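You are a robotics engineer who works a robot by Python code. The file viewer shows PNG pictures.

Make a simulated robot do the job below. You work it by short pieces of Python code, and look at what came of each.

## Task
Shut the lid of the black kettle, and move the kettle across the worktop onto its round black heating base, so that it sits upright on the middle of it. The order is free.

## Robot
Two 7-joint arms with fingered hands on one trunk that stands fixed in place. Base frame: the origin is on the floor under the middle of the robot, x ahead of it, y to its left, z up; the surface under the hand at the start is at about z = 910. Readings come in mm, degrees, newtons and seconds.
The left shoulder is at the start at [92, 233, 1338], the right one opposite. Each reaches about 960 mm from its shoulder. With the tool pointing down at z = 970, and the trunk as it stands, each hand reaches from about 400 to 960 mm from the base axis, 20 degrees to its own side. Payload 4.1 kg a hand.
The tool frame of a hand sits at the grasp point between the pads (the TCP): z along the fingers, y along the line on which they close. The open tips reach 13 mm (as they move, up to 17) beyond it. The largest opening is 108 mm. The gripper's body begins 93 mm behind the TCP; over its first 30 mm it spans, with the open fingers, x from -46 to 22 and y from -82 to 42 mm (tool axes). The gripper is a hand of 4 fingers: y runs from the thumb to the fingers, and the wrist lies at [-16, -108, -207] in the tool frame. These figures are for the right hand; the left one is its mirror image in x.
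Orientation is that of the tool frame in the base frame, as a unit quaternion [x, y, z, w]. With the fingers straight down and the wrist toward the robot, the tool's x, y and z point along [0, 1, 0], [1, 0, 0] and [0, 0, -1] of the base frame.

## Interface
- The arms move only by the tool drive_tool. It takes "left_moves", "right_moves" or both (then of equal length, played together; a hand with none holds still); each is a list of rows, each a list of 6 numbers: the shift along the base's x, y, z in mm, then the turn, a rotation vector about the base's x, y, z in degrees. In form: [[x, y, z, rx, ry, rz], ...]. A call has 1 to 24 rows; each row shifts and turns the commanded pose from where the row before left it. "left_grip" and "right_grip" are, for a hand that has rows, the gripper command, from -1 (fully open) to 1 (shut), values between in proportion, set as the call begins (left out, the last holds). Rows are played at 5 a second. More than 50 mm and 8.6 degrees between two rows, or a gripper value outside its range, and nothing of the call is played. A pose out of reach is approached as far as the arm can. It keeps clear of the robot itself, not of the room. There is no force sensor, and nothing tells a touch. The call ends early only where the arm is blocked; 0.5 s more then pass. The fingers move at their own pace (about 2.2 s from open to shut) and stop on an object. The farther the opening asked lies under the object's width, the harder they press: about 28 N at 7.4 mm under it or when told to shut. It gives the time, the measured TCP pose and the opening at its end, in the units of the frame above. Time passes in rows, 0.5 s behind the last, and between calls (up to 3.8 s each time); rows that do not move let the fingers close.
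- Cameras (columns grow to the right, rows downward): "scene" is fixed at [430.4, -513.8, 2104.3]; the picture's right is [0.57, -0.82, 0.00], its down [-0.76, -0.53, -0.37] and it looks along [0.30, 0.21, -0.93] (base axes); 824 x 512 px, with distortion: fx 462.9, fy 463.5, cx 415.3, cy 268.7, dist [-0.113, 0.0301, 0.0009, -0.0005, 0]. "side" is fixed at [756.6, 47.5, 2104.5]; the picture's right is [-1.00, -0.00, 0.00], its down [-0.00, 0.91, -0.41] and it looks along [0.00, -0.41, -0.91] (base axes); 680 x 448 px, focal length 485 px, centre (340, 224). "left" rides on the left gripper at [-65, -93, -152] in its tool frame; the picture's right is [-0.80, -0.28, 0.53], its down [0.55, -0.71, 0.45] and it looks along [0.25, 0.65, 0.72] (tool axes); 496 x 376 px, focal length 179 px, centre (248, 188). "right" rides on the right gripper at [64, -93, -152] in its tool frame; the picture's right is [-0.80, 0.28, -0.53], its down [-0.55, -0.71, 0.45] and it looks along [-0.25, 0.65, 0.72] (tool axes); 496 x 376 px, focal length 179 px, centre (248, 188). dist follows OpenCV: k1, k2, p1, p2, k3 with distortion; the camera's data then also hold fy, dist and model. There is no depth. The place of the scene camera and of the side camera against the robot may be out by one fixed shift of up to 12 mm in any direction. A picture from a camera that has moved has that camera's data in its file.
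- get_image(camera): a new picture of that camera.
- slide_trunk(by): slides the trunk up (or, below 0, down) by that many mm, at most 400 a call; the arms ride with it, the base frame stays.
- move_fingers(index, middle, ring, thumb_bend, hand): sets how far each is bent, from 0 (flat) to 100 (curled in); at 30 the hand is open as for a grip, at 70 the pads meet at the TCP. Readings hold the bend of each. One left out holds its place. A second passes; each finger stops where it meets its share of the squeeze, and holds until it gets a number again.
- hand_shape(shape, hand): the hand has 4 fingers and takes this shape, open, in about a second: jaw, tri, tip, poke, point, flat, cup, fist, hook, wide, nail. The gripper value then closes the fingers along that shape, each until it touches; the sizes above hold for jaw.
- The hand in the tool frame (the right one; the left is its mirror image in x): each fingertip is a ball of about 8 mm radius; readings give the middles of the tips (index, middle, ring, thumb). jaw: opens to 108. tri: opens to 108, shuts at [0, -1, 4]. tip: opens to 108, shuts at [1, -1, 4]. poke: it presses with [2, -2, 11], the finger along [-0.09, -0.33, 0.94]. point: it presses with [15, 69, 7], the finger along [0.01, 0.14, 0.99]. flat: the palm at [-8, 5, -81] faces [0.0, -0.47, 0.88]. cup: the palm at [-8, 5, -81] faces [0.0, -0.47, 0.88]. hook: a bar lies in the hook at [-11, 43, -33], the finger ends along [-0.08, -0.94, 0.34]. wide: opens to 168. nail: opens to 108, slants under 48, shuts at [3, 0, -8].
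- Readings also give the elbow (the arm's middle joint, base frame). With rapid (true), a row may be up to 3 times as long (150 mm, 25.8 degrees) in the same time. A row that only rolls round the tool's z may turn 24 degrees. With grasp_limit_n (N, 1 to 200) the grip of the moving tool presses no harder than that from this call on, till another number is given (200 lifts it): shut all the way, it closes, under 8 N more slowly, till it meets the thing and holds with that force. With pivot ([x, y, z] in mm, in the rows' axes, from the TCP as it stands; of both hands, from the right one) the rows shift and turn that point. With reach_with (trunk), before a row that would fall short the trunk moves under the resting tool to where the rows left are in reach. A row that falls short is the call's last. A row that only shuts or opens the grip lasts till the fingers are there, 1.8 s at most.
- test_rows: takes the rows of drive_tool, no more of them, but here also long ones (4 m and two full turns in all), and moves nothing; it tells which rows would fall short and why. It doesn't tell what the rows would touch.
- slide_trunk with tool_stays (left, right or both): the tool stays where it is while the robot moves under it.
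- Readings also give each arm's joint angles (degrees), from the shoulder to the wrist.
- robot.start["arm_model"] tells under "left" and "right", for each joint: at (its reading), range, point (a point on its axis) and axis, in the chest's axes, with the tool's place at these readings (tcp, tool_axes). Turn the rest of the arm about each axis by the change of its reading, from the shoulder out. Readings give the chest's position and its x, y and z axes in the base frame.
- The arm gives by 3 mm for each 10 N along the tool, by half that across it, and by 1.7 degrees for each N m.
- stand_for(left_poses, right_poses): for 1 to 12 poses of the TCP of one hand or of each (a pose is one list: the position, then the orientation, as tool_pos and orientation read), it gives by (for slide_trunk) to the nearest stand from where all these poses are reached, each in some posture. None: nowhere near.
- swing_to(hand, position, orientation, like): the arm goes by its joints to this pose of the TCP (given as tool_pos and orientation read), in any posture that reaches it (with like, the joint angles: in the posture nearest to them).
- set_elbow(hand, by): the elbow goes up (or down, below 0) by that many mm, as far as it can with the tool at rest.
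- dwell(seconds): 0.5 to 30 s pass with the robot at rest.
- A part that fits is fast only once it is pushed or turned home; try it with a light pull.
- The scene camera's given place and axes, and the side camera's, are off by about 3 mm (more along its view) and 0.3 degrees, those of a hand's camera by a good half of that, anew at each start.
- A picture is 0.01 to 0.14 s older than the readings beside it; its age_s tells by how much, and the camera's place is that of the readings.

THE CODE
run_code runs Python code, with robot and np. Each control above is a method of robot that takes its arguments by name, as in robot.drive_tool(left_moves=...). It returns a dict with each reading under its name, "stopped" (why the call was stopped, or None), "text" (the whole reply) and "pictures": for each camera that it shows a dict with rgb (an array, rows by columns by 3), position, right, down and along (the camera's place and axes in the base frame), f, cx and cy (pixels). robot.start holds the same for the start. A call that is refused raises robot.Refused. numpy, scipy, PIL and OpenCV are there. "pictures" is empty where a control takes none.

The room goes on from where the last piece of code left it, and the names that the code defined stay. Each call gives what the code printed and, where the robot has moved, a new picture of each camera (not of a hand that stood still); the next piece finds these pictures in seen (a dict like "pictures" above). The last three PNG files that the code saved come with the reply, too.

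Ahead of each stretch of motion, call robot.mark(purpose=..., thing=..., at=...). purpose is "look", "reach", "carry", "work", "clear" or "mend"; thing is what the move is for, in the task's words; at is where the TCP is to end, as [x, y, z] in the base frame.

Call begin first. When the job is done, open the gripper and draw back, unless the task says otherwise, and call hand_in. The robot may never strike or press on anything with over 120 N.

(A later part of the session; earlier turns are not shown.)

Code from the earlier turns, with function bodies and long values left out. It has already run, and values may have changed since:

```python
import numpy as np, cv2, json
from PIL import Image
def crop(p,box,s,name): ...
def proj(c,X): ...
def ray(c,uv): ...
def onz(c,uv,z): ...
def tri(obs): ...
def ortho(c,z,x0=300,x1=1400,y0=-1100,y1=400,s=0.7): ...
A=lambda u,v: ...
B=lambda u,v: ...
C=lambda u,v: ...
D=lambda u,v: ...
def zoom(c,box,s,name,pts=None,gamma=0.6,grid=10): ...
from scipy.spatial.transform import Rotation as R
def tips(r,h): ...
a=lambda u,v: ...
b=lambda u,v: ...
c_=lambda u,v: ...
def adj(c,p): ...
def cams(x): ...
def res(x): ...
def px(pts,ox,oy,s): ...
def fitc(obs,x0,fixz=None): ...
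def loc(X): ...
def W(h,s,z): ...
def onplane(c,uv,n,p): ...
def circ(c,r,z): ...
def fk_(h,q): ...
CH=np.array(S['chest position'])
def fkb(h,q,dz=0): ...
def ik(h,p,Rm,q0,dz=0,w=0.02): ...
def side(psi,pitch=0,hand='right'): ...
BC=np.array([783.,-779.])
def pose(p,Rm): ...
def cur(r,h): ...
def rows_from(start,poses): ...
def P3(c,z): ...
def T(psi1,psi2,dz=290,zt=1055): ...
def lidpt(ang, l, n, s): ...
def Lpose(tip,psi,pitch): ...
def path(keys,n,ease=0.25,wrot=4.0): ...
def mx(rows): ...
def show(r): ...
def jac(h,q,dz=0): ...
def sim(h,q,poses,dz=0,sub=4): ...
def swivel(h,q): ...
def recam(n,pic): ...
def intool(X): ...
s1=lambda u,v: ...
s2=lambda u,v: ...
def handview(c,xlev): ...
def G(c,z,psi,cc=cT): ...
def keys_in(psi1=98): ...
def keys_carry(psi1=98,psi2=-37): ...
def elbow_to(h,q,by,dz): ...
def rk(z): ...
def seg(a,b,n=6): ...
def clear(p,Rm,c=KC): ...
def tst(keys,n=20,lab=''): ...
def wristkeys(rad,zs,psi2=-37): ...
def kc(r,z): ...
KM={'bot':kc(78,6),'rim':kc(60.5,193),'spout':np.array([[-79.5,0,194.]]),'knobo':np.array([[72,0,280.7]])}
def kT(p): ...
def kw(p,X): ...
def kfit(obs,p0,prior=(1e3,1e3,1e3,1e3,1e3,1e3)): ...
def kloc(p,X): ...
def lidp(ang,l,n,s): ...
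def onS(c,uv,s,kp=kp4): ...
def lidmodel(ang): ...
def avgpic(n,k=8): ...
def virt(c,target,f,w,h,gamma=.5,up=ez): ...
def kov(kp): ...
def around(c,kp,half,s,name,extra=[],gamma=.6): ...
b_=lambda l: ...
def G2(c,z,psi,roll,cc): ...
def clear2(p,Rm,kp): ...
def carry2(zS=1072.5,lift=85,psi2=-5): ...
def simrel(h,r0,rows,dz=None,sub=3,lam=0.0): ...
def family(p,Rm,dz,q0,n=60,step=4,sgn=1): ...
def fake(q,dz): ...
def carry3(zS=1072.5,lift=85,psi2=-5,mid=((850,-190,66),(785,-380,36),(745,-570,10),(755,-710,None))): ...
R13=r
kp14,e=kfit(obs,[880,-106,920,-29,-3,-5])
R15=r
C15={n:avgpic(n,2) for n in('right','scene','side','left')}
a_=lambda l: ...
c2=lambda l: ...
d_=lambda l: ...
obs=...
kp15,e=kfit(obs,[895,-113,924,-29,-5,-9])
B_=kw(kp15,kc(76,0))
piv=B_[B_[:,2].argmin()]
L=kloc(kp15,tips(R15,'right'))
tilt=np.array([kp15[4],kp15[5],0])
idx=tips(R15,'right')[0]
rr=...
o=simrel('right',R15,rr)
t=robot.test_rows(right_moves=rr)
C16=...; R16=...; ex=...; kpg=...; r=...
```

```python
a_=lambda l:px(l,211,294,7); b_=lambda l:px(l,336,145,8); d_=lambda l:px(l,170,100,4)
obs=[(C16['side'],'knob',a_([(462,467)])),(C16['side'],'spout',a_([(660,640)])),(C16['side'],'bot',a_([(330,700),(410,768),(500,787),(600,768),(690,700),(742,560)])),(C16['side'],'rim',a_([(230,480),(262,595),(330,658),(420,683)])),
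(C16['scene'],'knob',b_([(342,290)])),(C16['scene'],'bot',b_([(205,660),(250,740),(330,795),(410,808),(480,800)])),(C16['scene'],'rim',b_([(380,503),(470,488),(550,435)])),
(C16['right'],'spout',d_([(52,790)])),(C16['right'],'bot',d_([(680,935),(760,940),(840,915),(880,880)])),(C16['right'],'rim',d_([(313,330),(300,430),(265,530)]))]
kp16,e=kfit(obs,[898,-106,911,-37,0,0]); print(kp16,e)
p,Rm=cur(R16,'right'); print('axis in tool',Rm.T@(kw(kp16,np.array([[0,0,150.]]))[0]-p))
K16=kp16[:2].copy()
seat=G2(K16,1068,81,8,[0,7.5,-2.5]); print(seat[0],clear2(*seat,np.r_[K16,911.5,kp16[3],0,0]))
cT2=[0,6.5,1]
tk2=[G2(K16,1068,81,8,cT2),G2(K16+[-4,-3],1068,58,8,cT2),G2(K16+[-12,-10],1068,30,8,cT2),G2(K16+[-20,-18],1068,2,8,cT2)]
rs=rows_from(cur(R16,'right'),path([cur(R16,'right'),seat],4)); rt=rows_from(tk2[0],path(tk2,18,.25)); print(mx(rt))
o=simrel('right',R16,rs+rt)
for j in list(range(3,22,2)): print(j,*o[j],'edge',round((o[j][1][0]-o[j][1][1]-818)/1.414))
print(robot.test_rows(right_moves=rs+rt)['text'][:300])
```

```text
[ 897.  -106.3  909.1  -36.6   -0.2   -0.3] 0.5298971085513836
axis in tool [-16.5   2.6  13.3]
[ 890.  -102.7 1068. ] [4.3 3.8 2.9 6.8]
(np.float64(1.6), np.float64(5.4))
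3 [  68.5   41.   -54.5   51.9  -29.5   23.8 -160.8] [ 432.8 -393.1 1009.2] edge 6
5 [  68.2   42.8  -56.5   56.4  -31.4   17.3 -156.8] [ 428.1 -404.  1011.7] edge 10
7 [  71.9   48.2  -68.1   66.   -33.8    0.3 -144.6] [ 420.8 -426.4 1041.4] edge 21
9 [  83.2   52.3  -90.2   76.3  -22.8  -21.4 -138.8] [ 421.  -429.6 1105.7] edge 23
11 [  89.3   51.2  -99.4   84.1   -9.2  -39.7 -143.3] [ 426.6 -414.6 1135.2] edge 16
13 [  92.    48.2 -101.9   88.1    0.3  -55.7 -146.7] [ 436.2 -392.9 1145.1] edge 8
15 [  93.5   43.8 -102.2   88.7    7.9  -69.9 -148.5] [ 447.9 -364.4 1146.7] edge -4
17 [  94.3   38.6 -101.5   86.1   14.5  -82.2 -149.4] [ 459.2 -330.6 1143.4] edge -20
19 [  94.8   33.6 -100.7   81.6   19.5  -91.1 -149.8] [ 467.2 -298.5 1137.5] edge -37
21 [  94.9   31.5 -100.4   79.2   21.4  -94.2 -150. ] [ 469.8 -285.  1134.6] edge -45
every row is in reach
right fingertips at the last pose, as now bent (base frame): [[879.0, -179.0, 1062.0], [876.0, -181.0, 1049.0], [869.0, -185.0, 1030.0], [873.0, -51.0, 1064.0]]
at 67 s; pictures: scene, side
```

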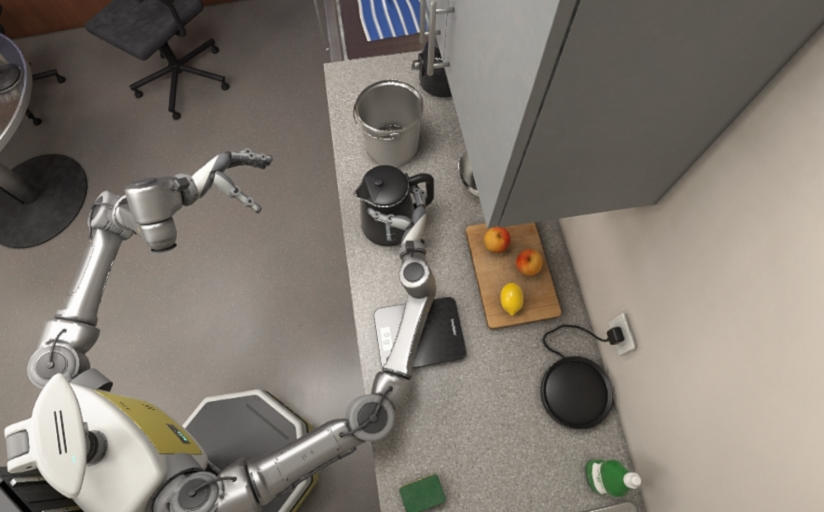

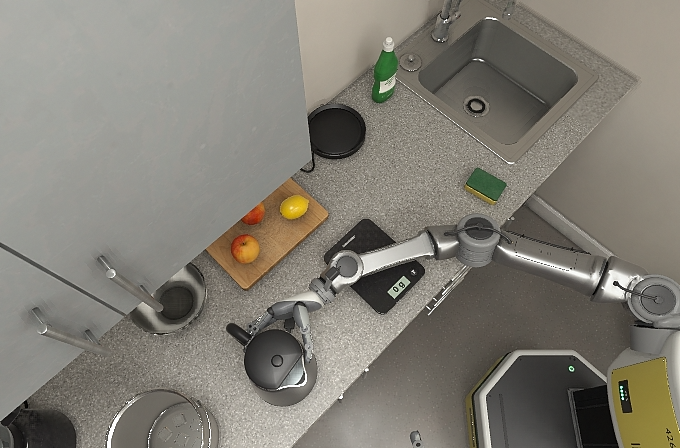

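```python
d=seat[0]-cur(R16,'right')[0]; d[2]=-5
rs=[[0]*6]+[list(d*f)+[0,0,0] for f in(.2,.3,.3,.2)]
pL,RL=cur(R16,'left'); lk=[(pL,RL),(np.array([650,230,1250.]),side(-35,35,'left'))]
lr=rows_from(lk[0],path(lk,12,.3))+[[0]*6]*6
t=robot.test_rows(left_moves=lr); print(t['text'][:200])
robot.mark(purpose='mend',thing='black kettle',at=seat[0].tolist())
r=robot.drive_tool(right_moves=rs,right_grip=-1); print(r['stopped'],r['right_tool_pos'],r['right_elbow'],r['right_joint angles'])
if r['stopped'] is None and r['right_elbow'][2]>1003:
    r=robot.drive_tool(right_moves=[[0]*6],right_grip=1); print(r['time_s'],r['right_fingertips'],r['right_grip_width'])
    r=robot.dwell(seconds=1.0); print(r['time_s'],r['right_fingertips'],r['right_grip_width'],r['right_bend'])
    o=simrel('right',r,rt); zmin=min(x[1][2] for x in o); print(zmin,o[-1])
    if 'every row is in reach' in t['text'] and zmin>1003 and 122<r['right_grip_width']<142:
        robot.mark(purpose='mend',thing='black kettle',at=tk2[-1][0].tolist())
        r=robot.drive_tool(right_moves=rt,left_moves=lr)
show(r); R17=r
```

```text
every row is in reach
left fingertips at the last pose, as now bent (base frame): [[694.0, 275.0, 1255.0], [686.0, 282.0, 1241.0], [675.0, 290.0, 1227.0], [615.0, 182.0, 1243.0]]
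None [890.1, -102.1, 1066.4] [432.3, -392.2, 1010.3] [68.4, 41.0, -54.4, 52.3, -29.8, 23.6, -160.4]
71.2 [[8.3, 72.9, -4.3], [-9.0, 77.3, -6.4], [-28.1, 80.9, -12.5], [-8.8, -69.3, -2.2]] 141.4
72.2 [[8.6, 70.9, -3.3], [-8.7, 75.4, -5.2], [-26.2, 78.7, -11.9], [-8.3, -66.5, -0.3]] 138.2 [26.0, 23.0, 20.0, 0.0]
1008.9604866889737 (array([  94.9,   31.4, -100.4,   79.1,   21.5,  -94.4, -149.9]), array([ 469.9, -284.3, 1134.2]))
None {'time_s': 77.1, 'left_tool_pos': [651.2, 231.5, 1250.5], 'left_orientation': [0.267, 0.845, -0.14, 0.442], 'left_grip_width': 105.5, 'left_shape': 'jaw', 'left_bend': [30.0, 30.0, 30.0, 31.0], 'left_fingertips': [[-8.8, 60.7, 3.8], [9.3, 62.1, 4.5], [27.8, 61.6, 0.4], [6.8, -61.0, 2.5]], 'left_joint angles': [79.6, 66.3, -34.4, 125.4, 52.6, -102.3, 135.5], 'left_elbow': [358.2, 504.1, 1152.9], 'right_tool_pos': [875.3, -111.6, 1068.4], 'right_orientation': [0.706, -0.032, 0.704, -0.062], 'right_grip_width': 124.6, 'right_shape': 'wide', 'right_bend': [30.0, 26.0, 23.0, 37.0], 'right_fingertips': [[9.0, 65.0, 0.0], [-9.1, 70.3, -0.8], [-26.6, 74.8, -8.5], [-8.3, -67.1, -1.4]], 'right_joint angles': [93.6, 31.5, -99.5, 79.2, 19.7, -94.2, -150.0], 'right_elbow': [469.7, -288.8, 1130.6], 'trunk travel left (down, up)': [-577.0, 363.0], 'chest position': [4.5, 1.7, 1073.8]}
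at 77 s; pictures: scene, right, left, side
```

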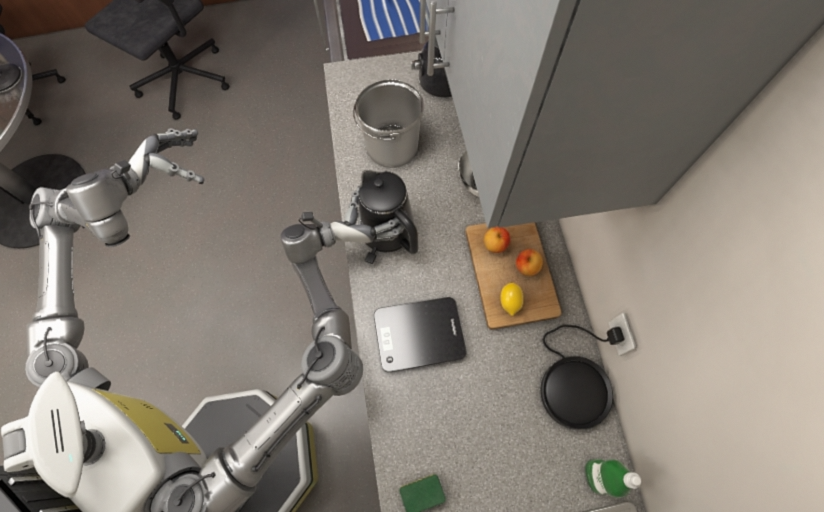

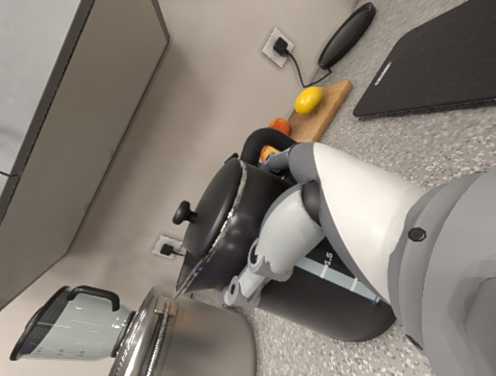

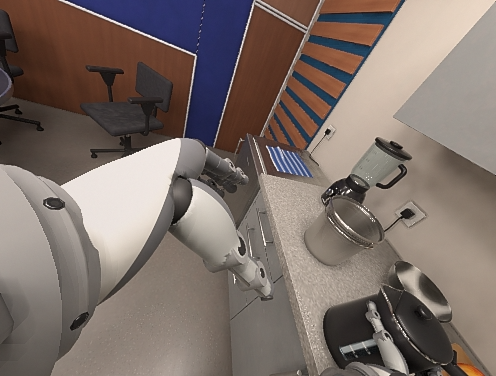

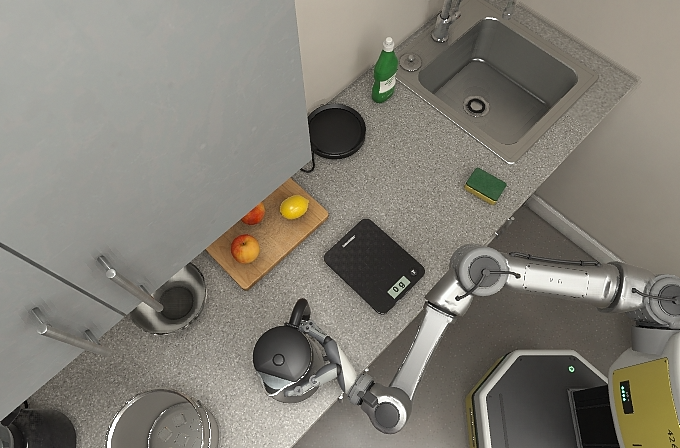

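```python
C17={n:avgpic(n,2) for n in('right','scene','side')}
kpg=np.array([882,-112,911,-113,0,0.]); ex=[(tips(R17,'right'),(255,0,255))]
around(C17['side'],kpg,64,7,'a.png',ex); around(C17['scene'],kpg,58,8,'b.png',ex)
zoom(C17['right'],(170,100,420,350),4,'c.png',kov(kpg),gamma=.5,grid=20);
```

```text
a.png (223, 293, 351, 421) 7
b.png (328, 153, 444, 269) 8
at 77 s; pictures: a.png, b.png, c.png
```

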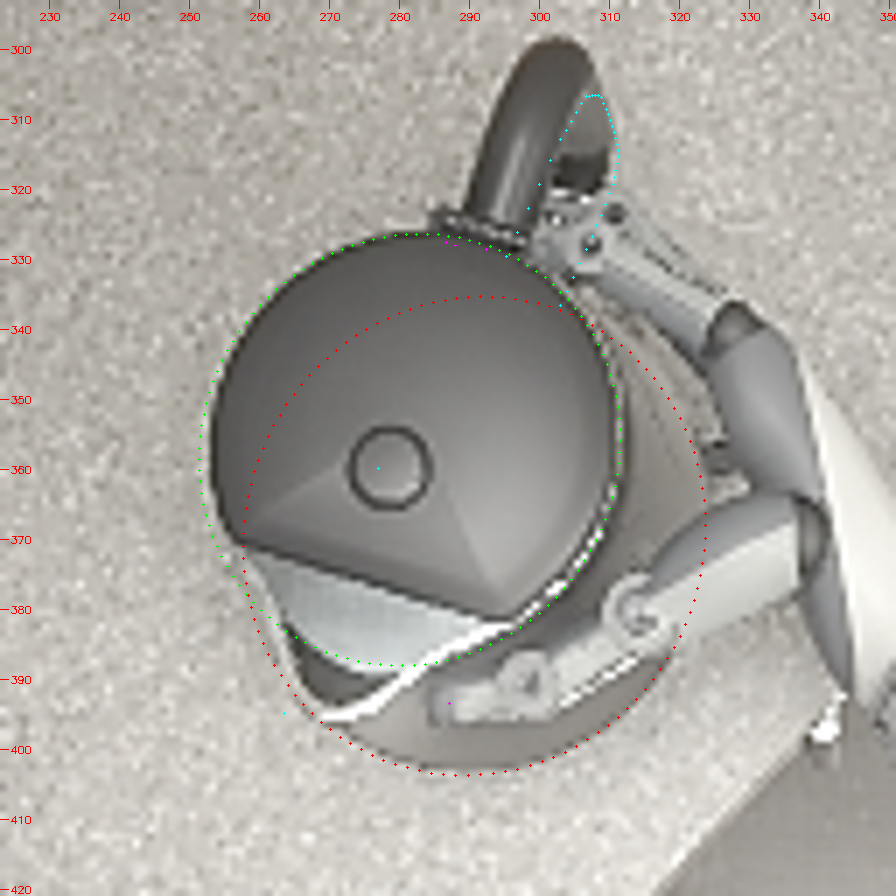

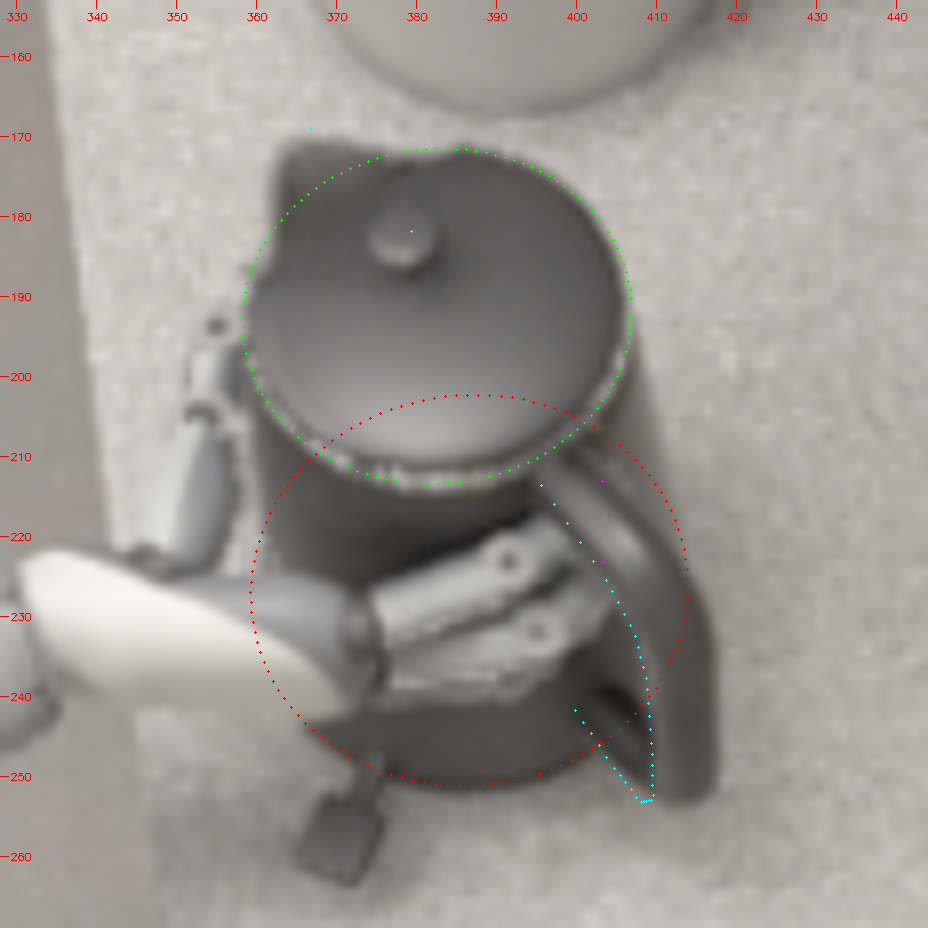

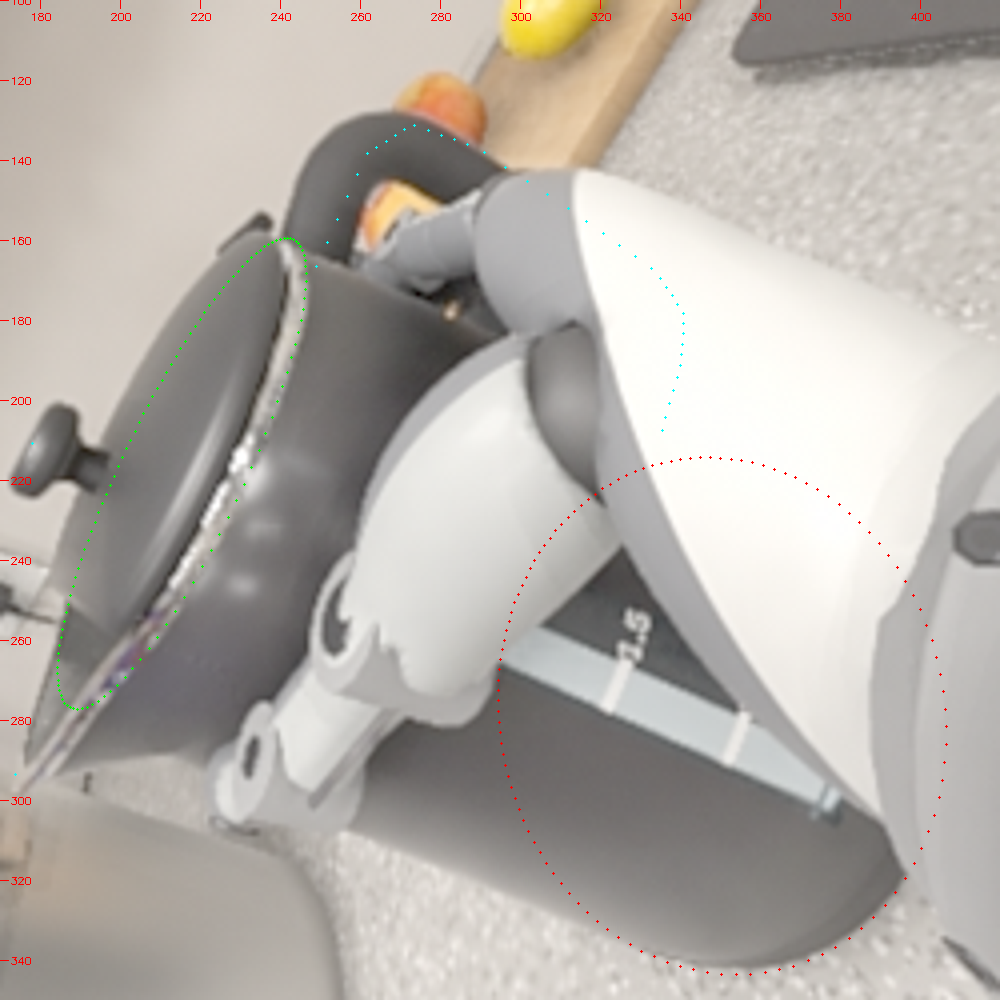

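```python
a_=lambda l:px(l,223,293,7); b_=lambda l:px(l,328,153,8); d_=lambda l:px(l,170,100,4)
KM['htop']=np.array([[75,0,177.]])
obs=[(C17['side'],'knob',a_([(390,467)])),(C17['side'],'spout',a_([(322,724)])),(C17['side'],'bot',a_([(370,757),(460,771),(560,757),(640,715)])),(C17['side'],'rim',a_([(627,440),(612,520),(560,600)])),
(C17['scene'],'knob',b_([(402,232)])),(C17['scene'],'bot',b_([(330,740),(420,787),(490,790),(560,772)])),(C17['scene'],'rim',b_([(315,455),(400,487),(480,485)])),
(C17['right'],'spout',d_([(20,790)])),(C17['right'],'bot',d_([(660,955),(740,970),(830,945),(890,895)])),(C17['right'],'rim',d_([(308,290),(290,390),(250,480)]))]
kp17,e=kfit(obs,[881,-112,911,-106,0,0]); print(kp17,e)
for c,l in((C17['side'],a_([(505,190),(540,90)])),(C17['scene'],b_([(590,500),(640,570)]))):
    print([np.degrees(np.arctan2(*(onz(c,uv,1088)[:2]-kp17[:2])[::-1])).round(1) for uv in l])
print(np.degrees(np.arctan2(*(onz(C17['scene'],b_([(685,770)])[0],965)[:2]-kp17[:2])[::-1])))
yaw17=-106.3; K17=kp17[:2].copy(); kp17u=np.r_[K17,911.3,yaw17,0,0]
BAR=K17+125.5*np.array([np.cos(np.radians(yaw17)),np.sin(np.radians(yaw17))]); print(BAR)
ZH=1055.5
hk=[cur(R17,'right'),G2(BAR,1065,4,7,[0,117,4]),G2(BAR,1060,22,4,[0,85,26]),G2(BAR,1057,43,1,[0,42,28]),G2(BAR,ZH,60,0,[0,6,20])]
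hp=path(hk,17,.25)
for p,Rm in hp[::2]: print(p,clear2(p,Rm,kp17u))
def HG_(c,yaw,z,kap=-13.7,pitch=0,bt=(20,-57)):
    psi=yaw+180+kap; bar=np.asarray(c)+125.5*np.array([np.cos(np.radians(yaw)),np.sin(np.radians(yaw))])
    p,Rm=G2(bar,z,psi,0,[0,*bt]); return p,Rm
def carryH(lift=75,yaw2=-185):
    return [HG_(K17,yaw17,ZH),HG_(K17,yaw17,ZH+30),HG_((855,-190),yaw17-10,ZH+lift*.85),HG_((790,-370),-140,ZH+lift),HG_((745,-560),-168,ZH+lift),HG_((750,-700),yaw2+2,ZH+lift*.85),HG_(BC,yaw2,ZH+45),HG_(BC,yaw2,ZH+10)]
allp=hp+path([hk[-1],HG_(K17,yaw17,ZH)],4,0)+path(carryH(),24,0)
q17=np.array(R17['right_joint angles']); dz17=R17['chest position'][2]-CH[2]; p17,Rm17,_=fkb('right',q17,dz17)
fam=family(p17,Rm17,dz17,q17,30,3)
for q in (q17,fam[9][0],fam[19][0]):
    o=simrel('right',fake(q,dz17),rows_from(hk[0],allp)); print('start',q,fkb('right',q,dz17)[2][3])
    for j in list(range(4,45,4))+[44]: print('   ',j,*o[j])
```

```text
[ 881.8 -113.   911.3 -106.4   -0.2   -0.5] 0.49073320755248057
[np.float64(-106.6), np.float64(-106.8)]
[np.float64(-105.3), np.float64(-107.2)]
-105.38160147903871
[ 846.5 -233.5]
[ 870.5 -111.8 1068. ] [13.9  7.9 17.3  5.9]
[ 839.5 -115.7 1065.5] [30.  25.9 48.2 10.7]
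[ 810.3 -131.2 1062.7] [54.  47.1 79.6 19.2]
[ 791.7 -157.4 1060.5] [ 78.9  63.5 106.5  25.7]
[ 791.4 -183.6 1058.9] [ 94.2  71.  120.9  27.9]
[ 794.9 -211.  1057.5] [110.   82.5 137.4  41.6]
[ 802.9 -230.8 1056.5] [118.   93.7 148.2  53.7]
[ 822.  -243.8 1055.7] [120.7  94.4 150.4  67.1]
[ 831.3 -247.8 1055.5] [121.5  93.7 150.5  69.4]
start [  93.6   31.5  -99.5   79.2   19.7  -94.2 -150. ] [ 470.3 -287.3 1133. ]
    4 [  92.5   43.5 -100.9  101.2   12.2  -96.4 -147.8] [ 448.8 -364.3 1147. ]
    8 [  90.2   60.6 -105.5  109.4   -5.3  -73.5 -146.2] [ 391.  -464.2 1159.3]
    12 [  84.1   71.4 -101.8   97.2  -32.5  -38.3 -131.5] [ 339.  -521.3 1148.4]
    16 [ 73.3  69.4 -78.5  76.7 -90.  -11.1 -83.3] [ 341.1 -524.7 1107.5]
    20 [  77.2   60.8  -85.2   74.9  -62.1  -16.1 -109.7] [ 383.8 -482.3 1100.8]
    24 [  92.3   73.9 -105.1   92.5  -33.3  -29.2 -126.9] [ 328.  -520.8 1186.3]
    28 [  97.7   86.2 -113.9  107.7  -19.7  -43.8 -138.8] [ 256.  -559.9 1209.1]
    32 [  99.3   95.2 -117.5  115.5  -11.2  -56.8 -146.3] [ 199.6 -582.1 1210. ]
    36 [  99.5   99.  -119.1  115.3   -3.2  -68.9 -150.2] [ 175.  -589.5 1207.6]
    40 [  97.1   96.5 -120.5  101.4    2.9  -70.1 -148.8] [ 191.2 -586.6 1203.4]
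    44 [  88.2   88.5 -122.6   80.7    2.2  -59.5 -138.5] [ 239.5 -576.6 1178.3]
    44 [  88.2   88.5 -122.6   80.7    2.2  -59.5 -138.5] [ 239.5 -576.6 1178.3]
start [ 105.4   29.7 -118.2   81.9   34.   -88.5 -137.4] [ 461.4 -257.8 1199.6]
    4 [ 107.5   40.8 -121.3  103.3   23.8  -91.1 -132.2] [ 440.9 -324.8 1228.3]
    8 [ 107.2   56.5 -129.   109.8   -1.8  -72.7 -129.5] [ 394.7 -422.  1236.9]
    12 [ 101.8   68.  -127.2   96.3  -36.   -43.5 -113.8] [ 351.7 -488.2 1215.4]
    16 [  96.3   67.5 -117.5   76.9  -76.6  -27.9  -77.4] [ 357.9 -491.2 1192.9]
    20 [  96.3   59.1 -116.8   74.8  -62.6  -28.3  -89.3] [ 395.3 -449.8 1184.7]
    24 [ 107.7   70.6 -127.3   91.1  -39.8  -33.2 -108.8] [ 333.4 -492.4 1242.2]
    28 [ 116.2   82.  -138.5  106.4  -24.   -45.3 -124.8] [ 263.3 -534.1 1260.2]
    32 [ 121.4   91.3 -144.9  114.4  -13.3  -56.9 -136.3] [ 206.9 -563.1 1252.8]
    36 [ 123.1   95.5 -147.6  114.5   -3.4  -68.2 -142.6] [ 181.9 -574.6 1243.7]
    40 [ 118.7   92.3 -148.6  101.1    4.6  -68.8 -140.3] [ 202.4 -569.  1242.6]
    44 [ 104.5   83.8 -148.4   80.9    5.7  -58.1 -127.7] [ 260.2 -554.8 1217. ]
    44 [ 104.5   83.8 -148.4   80.9    5.7  -58.1 -127.7] [ 260.2 -554.8 1217. ]
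start [ 116.3   23.5 -136.6   83.8   47.2  -79.1 -125.9] [ 443.2 -204.1 1252.7]
    4 [ 121.    32.4 -140.6  104.7   34.   -81.8 -116.8] [ 422.5 -255.  1294.3]
    8 [ 121.1   46.5 -150.4  110.1    2.   -70.5 -110.8] [ 395.4 -349.3 1303.3]
    12 [ 116.4   58.3 -151.6   95.6  -36.2  -50.8  -95.4] [ 369.2 -426.9 1278.2]
    16 [ 111.2   58.4 -147.3   77.   -66.   -42.3  -68.6] [ 379.4 -433.4 1252.7]
    20 [ 110.2   50.8 -144.5   75.   -56.   -40.6  -75.1] [ 408.5 -390.7 1245.7]
    24 [ 122.1   61.2 -152.1   90.1  -42.5  -40.7  -88.9] [ 345.4 -434.6 1303.9]
    28 [ 132.2   70.1 -164.7  104.9  -27.8  -49.4 -103.6] [ 283.  -473.9 1328.4]
    32 [ 140.4   76.  -176.   113.   -15.6  -58.2 -113.5] [ 235.9 -499.1 1335.5]
    36 [ 143.8   77.7 -182.8  113.7   -1.7  -65.8 -118.9] [ 219.3 -506.4 1336.9]
    40 [ 135.6   76.2 -181.6  101.2    9.7  -64.1 -118.8] [ 245.5 -506.3 1319.8]
    44 [ 115.8   72.8 -174.9   81.4   11.   -54.8 -110.9] [ 300.6 -509.5 1260.5]
    44 [ 115.8   72.8 -174.9   81.4   11.   -54.8 -110.9] [ 300.6 -509.5 1260.5]
at 77 s; pictures: none, as the robot has not moved
```

```python
robot.mark(purpose='mend',thing='handle of the black kettle',at=hk[-1][0].tolist())
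r=robot.set_elbow(hand='right',by=42); print(r['right_elbow'],r['right_joint angles'],r['right_tool_pos'])
rr=[[0]*6]*2+rows_from(hk[0],hp); print(mx(rr))
o=simrel('right',r,rr); zmin=min(x[1][2] for x in o); print(zmin,o[-1])
t=robot.test_rows(right_moves=rr); print(t['text'][:200])
if zmin>1100 and 'every row is in reach' in t['text']:
    r=robot.drive_tool(right_moves=rr,right_grip=-1); print(r['stopped'],r['right_elbow'])
    if r['stopped'] is None: r=robot.hand_shape(shape='hook',hand='right')
show(r); R18=r; print(hk[-1][0])
```

```text
[466.4, -270.8, 1176.7] [101.7, 30.6, -112.3, 80.9, 29.8, -90.9, -141.3] [875.3, -113.3, 1067.2]
(np.float64(17.8), np.float64(4.9))
1168.896315294805 (array([  90.1,   69.1, -106.9,   77. ,  -79. ,  -23.4,  -80.6]), array([ 352.2, -504.3, 1169.5]))
every row is in reach
right fingertips at the last pose, as now bent (base frame): [[888.0, -283.0, 1063.0], [891.0, -287.0, 1046.0], [891.0, -295.0, 1028.0], [774.0, -217.0, 1046.0]]
None [352.1, -509.1, 1159.7]
None {'time_s': 86.2, 'left_tool_pos': [653.2, 229.4, 1250.8], 'left_orientation': [0.268, 0.845, -0.139, 0.442], 'left_grip_width': 105.5, 'left_shape': 'jaw', 'left_bend': [30.0, 30.0, 30.0, 31.0], 'left_fingertips': [[-8.8, 60.7, 3.8], [9.3, 62.1, 4.5], [27.8, 61.6, 0.4], [6.8, -61.0, 2.5]], 'left_joint angles': [79.7, 66.2, -34.4, 125.3, 52.5, -102.3, 135.4], 'left_elbow': [357.0, 505.5, 1153.2], 'right_tool_pos': [831.5, -249.1, 1054.8], 'right_orientation': [0.615, 0.348, 0.614, -0.351], 'right_grip_width': 40.0, 'right_shape': 'hook', 'right_bend': [42.0, 49.0, 55.0, 75.0], 'right_fingertips': [[9.4, 52.2, -13.2], [-11.3, 41.9, -9.8], [-31.9, 36.0, -16.1], [12.2, 43.9, -20.7]], 'right_joint angles': [88.4, 69.3, -104.2, 77.5, -77.6, -22.1, -83.6], 'right_elbow': [352.1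, -509.1, 1159.7], 'trunk travel left (down, up)': [-577.0, 363.0], 'chest position': [4.4, -0.5, 1072.5]}
[ 831.3 -247.8 1055.5]
at 86 s; pictures: scene, right, side
```

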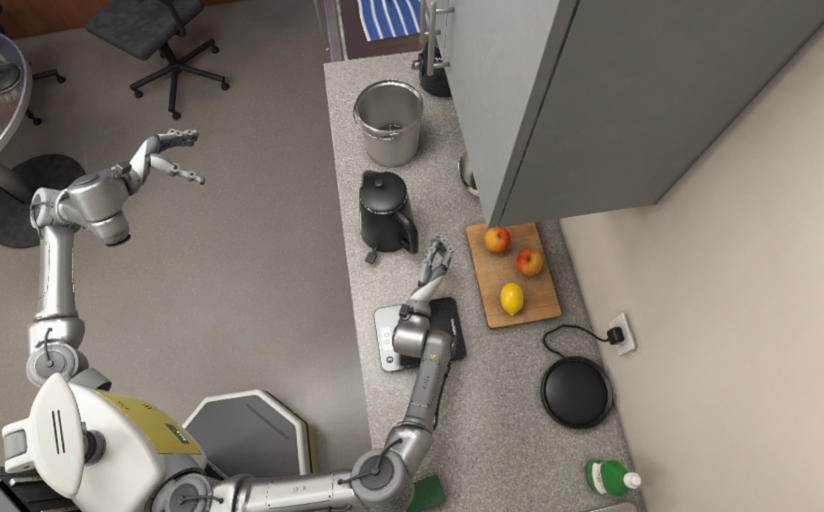

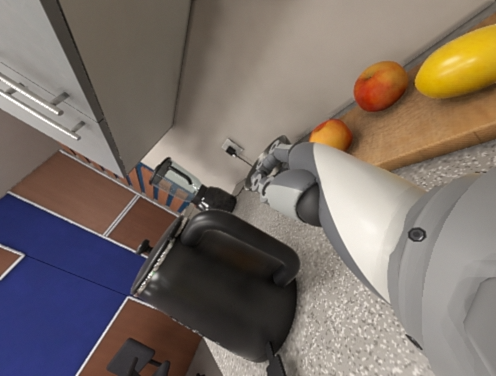

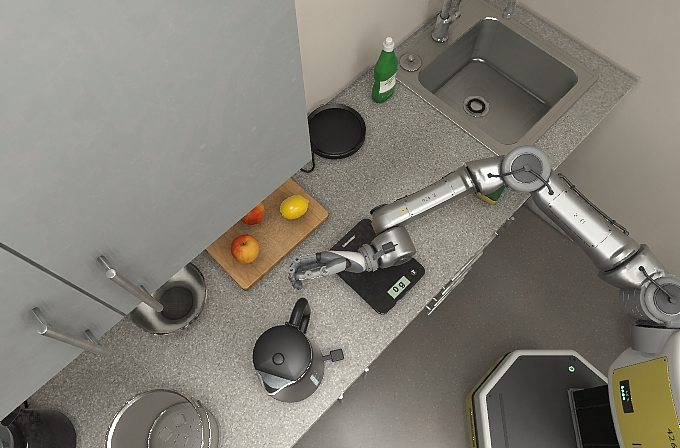

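```python
r=robot.dwell(seconds=0.5); R19=r; print(r['right_fingertips'],r['right_bend'],r['right_grip_width'])
C19={n:avgpic(n,4) for n in('right','scene','side')}
pR,RRm=cur(r,'right')
def handview(c,xlev,circ_=None):
    ys=np.arange(-130,130,.25); zs=np.arange(80,-160,-.25); Y,Z=np.meshgrid(ys,zs)
    Pt=np.stack([np.full(Y.size,xlev),Y.ravel(),Z.ravel()],-1)@RRm.T+pR
    uv=proj(c,Pt).reshape(Y.shape+(2,)).astype(np.float32)
    im=np.clip(cv2.remap(c['rgb'].astype(np.float32),uv[...,0]-.5,uv[...,1]-.5,cv2.INTER_CUBIC),0,255).astype(np.uint8)
    for v in range(-120,130,20): cv2.line(im,((v+130)*4,0),((v+130)*4,im.shape[0]),(255,255,0),1); cv2.putText(im,str(v),((v+130)*4+2,12),0,.4,(255,0,0),1)
    for v in range(-160,80,20): cv2.line(im,(0,(80-v)*4),(im.shape[1],(80-v)*4),(255,255,0),1); cv2.putText(im,str(v),(2,(80-v)*4-2),0,.4,(255,0,0),1)
    return im
Image.fromarray(handview(C19['scene'],12)).save('a.png');Image.fromarray(handview(C19['side'],12)).save('b.png')
zoom(C19['right'],(160,120,350,300),6,'c.png',[(tips(r,'right'),(255,0,255))]+kov(kp17u),gamma=.6,grid=20);
```

```text
[[9.5, 51.5, -12.6], [-11.3, 40.1, -11.4], [-31.4, 34.7, -16.2], [12.2, 43.9, -20.7]] [42.0, 52.0, 57.0, 76.0] 40.0
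at 87 s; pictures: scene, side, a.png, b.png, c.png
```

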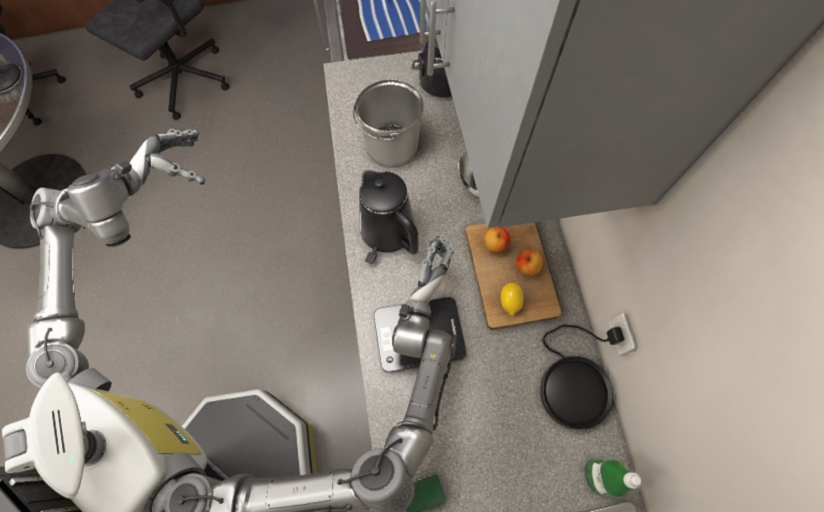

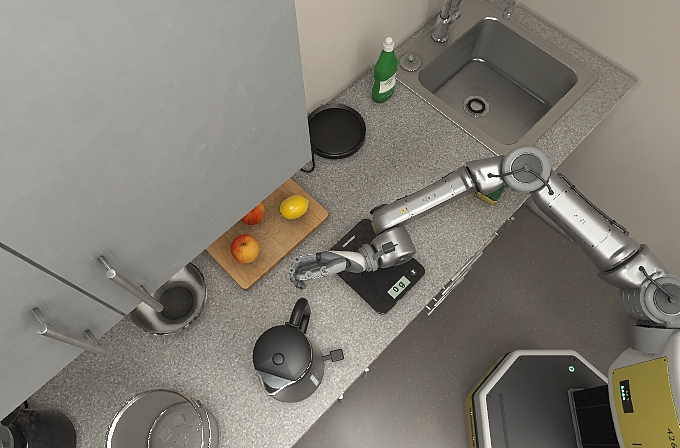

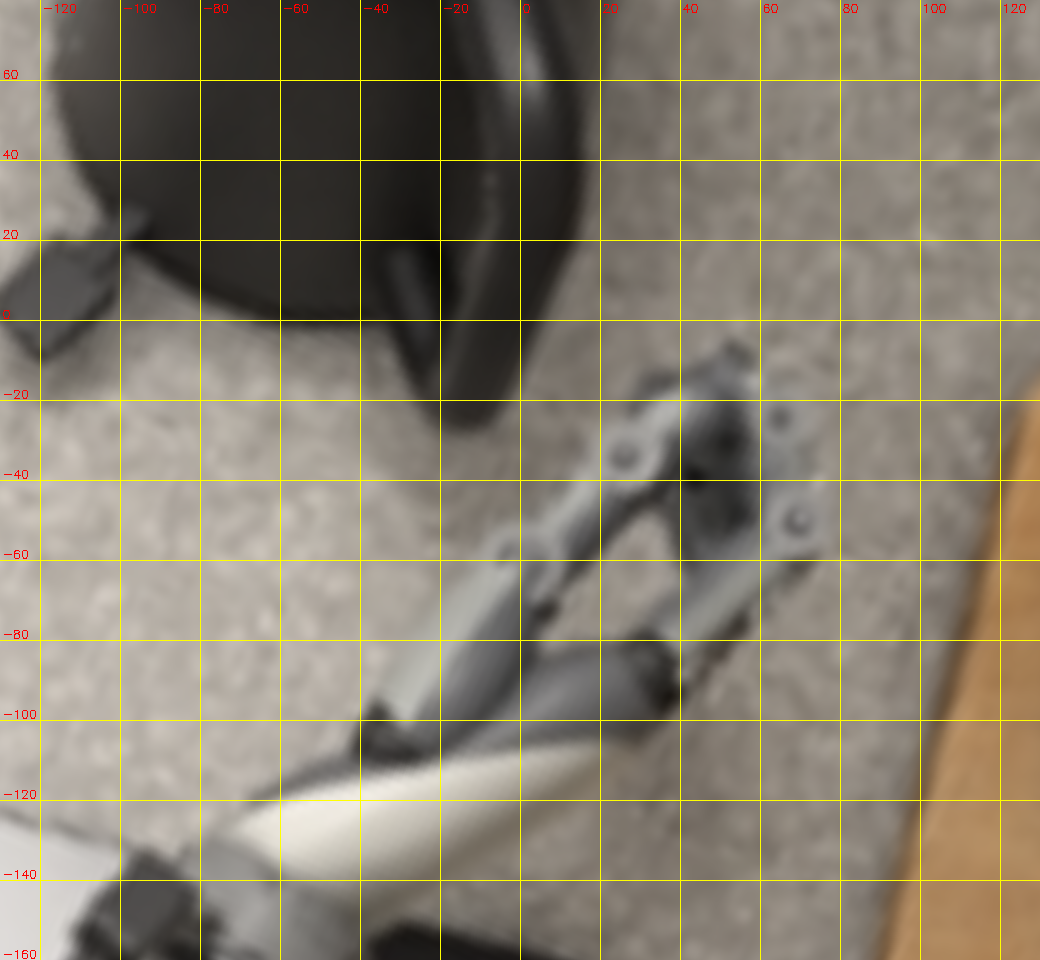

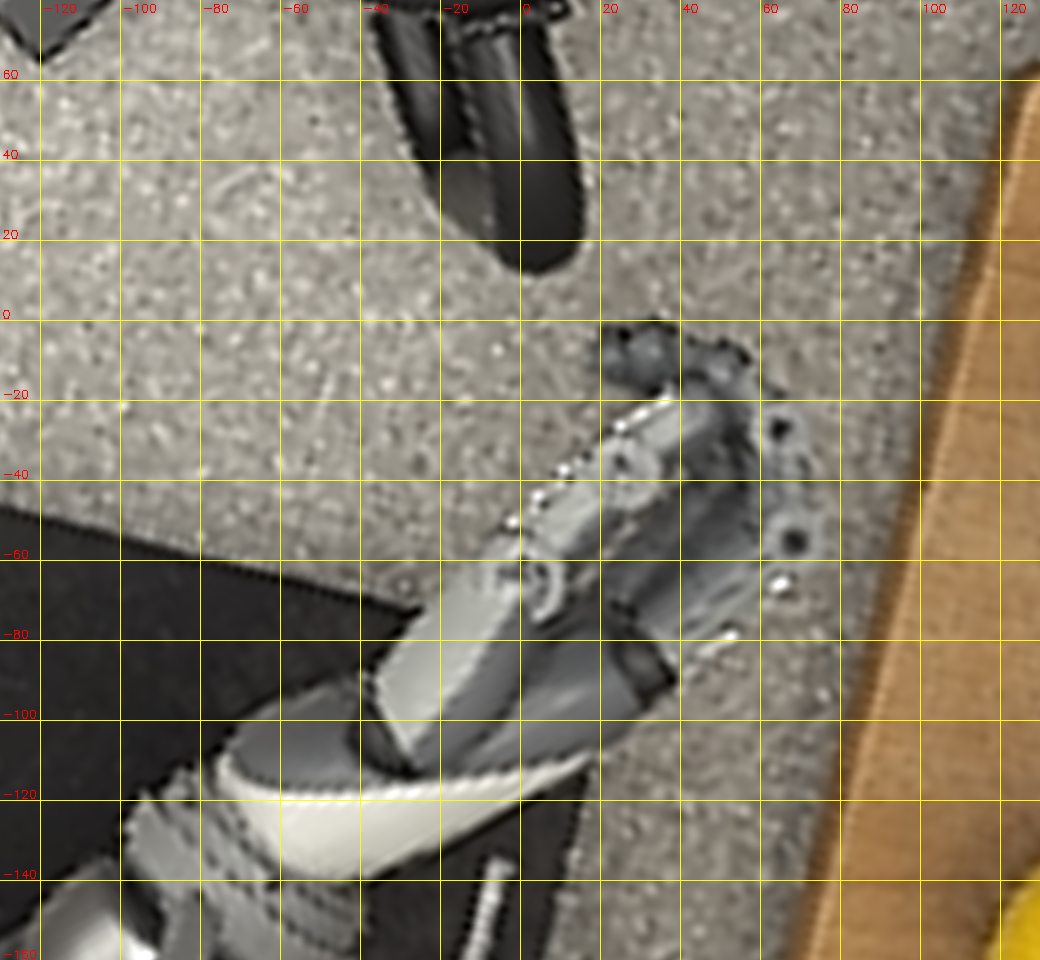

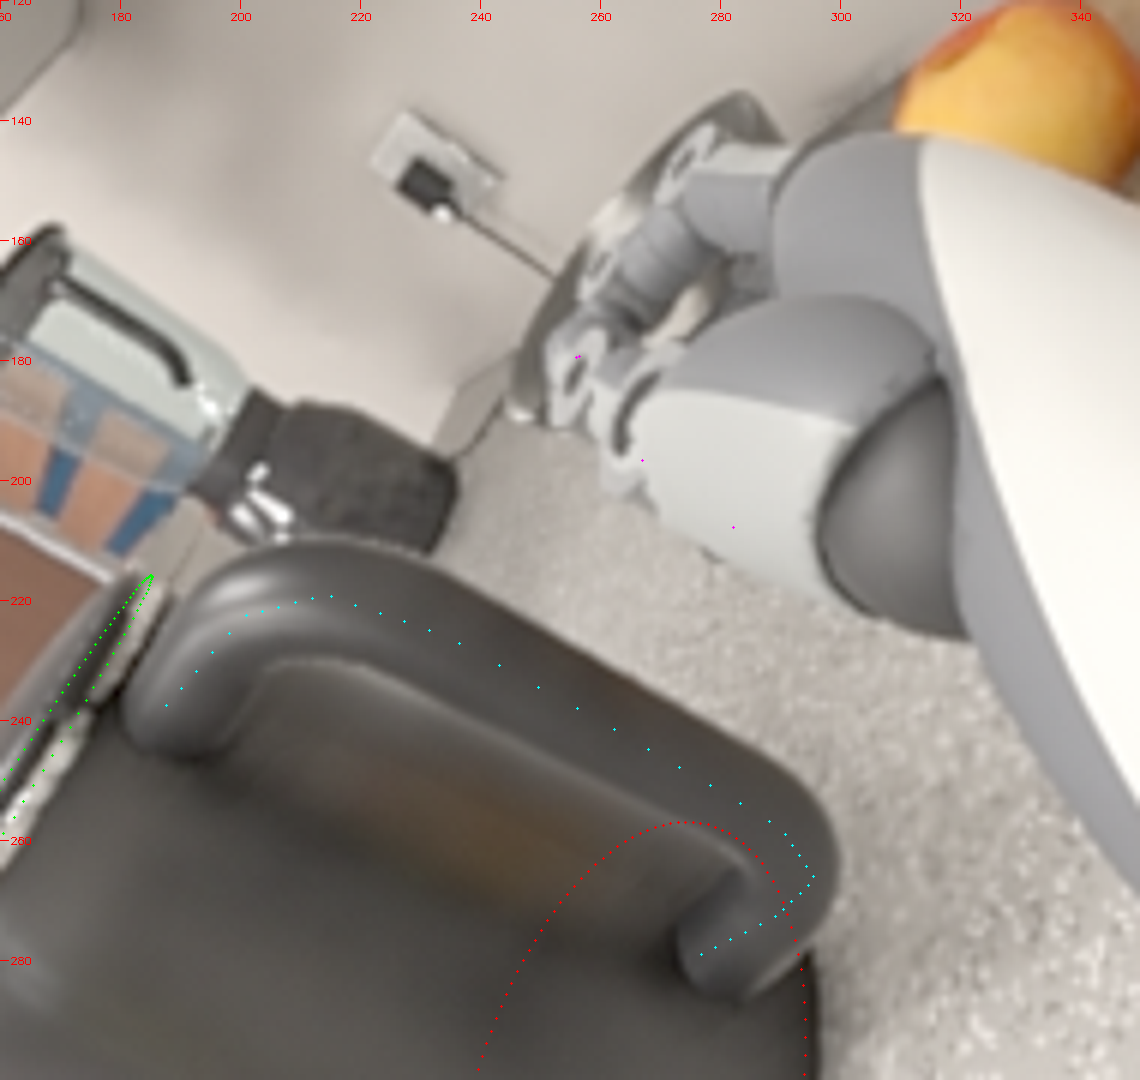

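```python
gH=G2(BAR,1054.5,60,0,[0,11,-48])
robot.mark(purpose='reach',thing='handle of the black kettle',at=gH[0].tolist())
r=robot.move_fingers(thumb_bend=5,hand='right'); print(r['right_fingertips'],r['right_bend'])
ft=np.array(r['right_fingertips'])
if ft[3,1]<-45 and ft[:3,1].min()>31:
    st=cur(r,'right'); ks=[st,G2(BAR,1054.5,60,0,[0,6,-18]),gH]
    rr=rows_from(st,path(ks,8,.3)); o=simrel('right',r,rr); print(o[-1],mx(rr))
    if min(x[1][2] for x in o)>1080:
        r=robot.drive_tool(right_moves=rr)
show(r); R20=r; pR,RRm=cur(r,'right'); print('bar in tool',RRm.T@(P3(BAR,1055)-pR))
C20={n:avgpic(n,2) for n in('right','scene','side')}
Image.fromarray(handview(C20['side'],12)).save('a.png'); around(C20['scene'],kp17u,62,8,'b.png')
zoom(C20['right'],(160,110,400,350),4,'c.png',[(tips(r,'right'),(255,0,255))]+kov(kp17u),gamma=.6,grid=20);
```

```text
[[9.5, 36.9, -18.0], [-11.3, 40.1, -11.4], [-31.4, 34.7, -16.2], [-7.0, -50.4, 5.1]] [58.0, 52.0, 57.0, 31.0]
(array([  89.1,   61. , -104.3,   73.1,  -68.1,  -22.2,  -91.8]), array([ 389.3, -467.7, 1153.2])) (np.float64(11.0), np.float64(0.2))
None {'time_s': 89.8, 'left_tool_pos': [653.3, 229.6, 1250.8], 'left_orientation': [0.268, 0.845, -0.139, 0.442], 'left_grip_width': 105.5, 'left_shape': 'jaw', 'left_bend': [30.0, 30.0, 30.0, 31.0], 'left_fingertips': [[-8.8, 60.7, 3.8], [9.3, 62.1, 4.5], [27.8, 61.6, 0.4], [6.8, -61.0, 2.5]], 'left_joint angles': [79.7, 66.2, -34.4, 125.3, 52.5, -102.3, 135.5], 'left_elbow': [357.0, 505.5, 1153.2], 'right_tool_pos': [861.2, -187.6, 1052.9], 'right_orientation': [0.611, 0.357, 0.611, -0.355], 'right_grip_width': 104.3, 'right_shape': 'fingers', 'right_bend': [58.0, 52.0, 57.0, 0.0], 'right_fingertips': [[9.5, 36.9, -18.0], [-11.3, 40.1, -11.4], [-31.4, 34.7, -16.2], [-10.0, -81.2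, -7.0]], 'right_joint angles': [88.3, 61.2, -102.7, 72.7, -70.1, -21.4, -90.9], 'right_elbow': [387.9, -469.2, 1148.5], 'trunk travel left (down, up)': [-577.0, 363.0], 'chest position': [4.7, -0.2, 1072.5]}
bar in tool [  2.    9.9 -47.2]
b.png (325, 149, 449, 273) 8
at 90 s; pictures: scene, right, side, a.png, b.png, c.png
```

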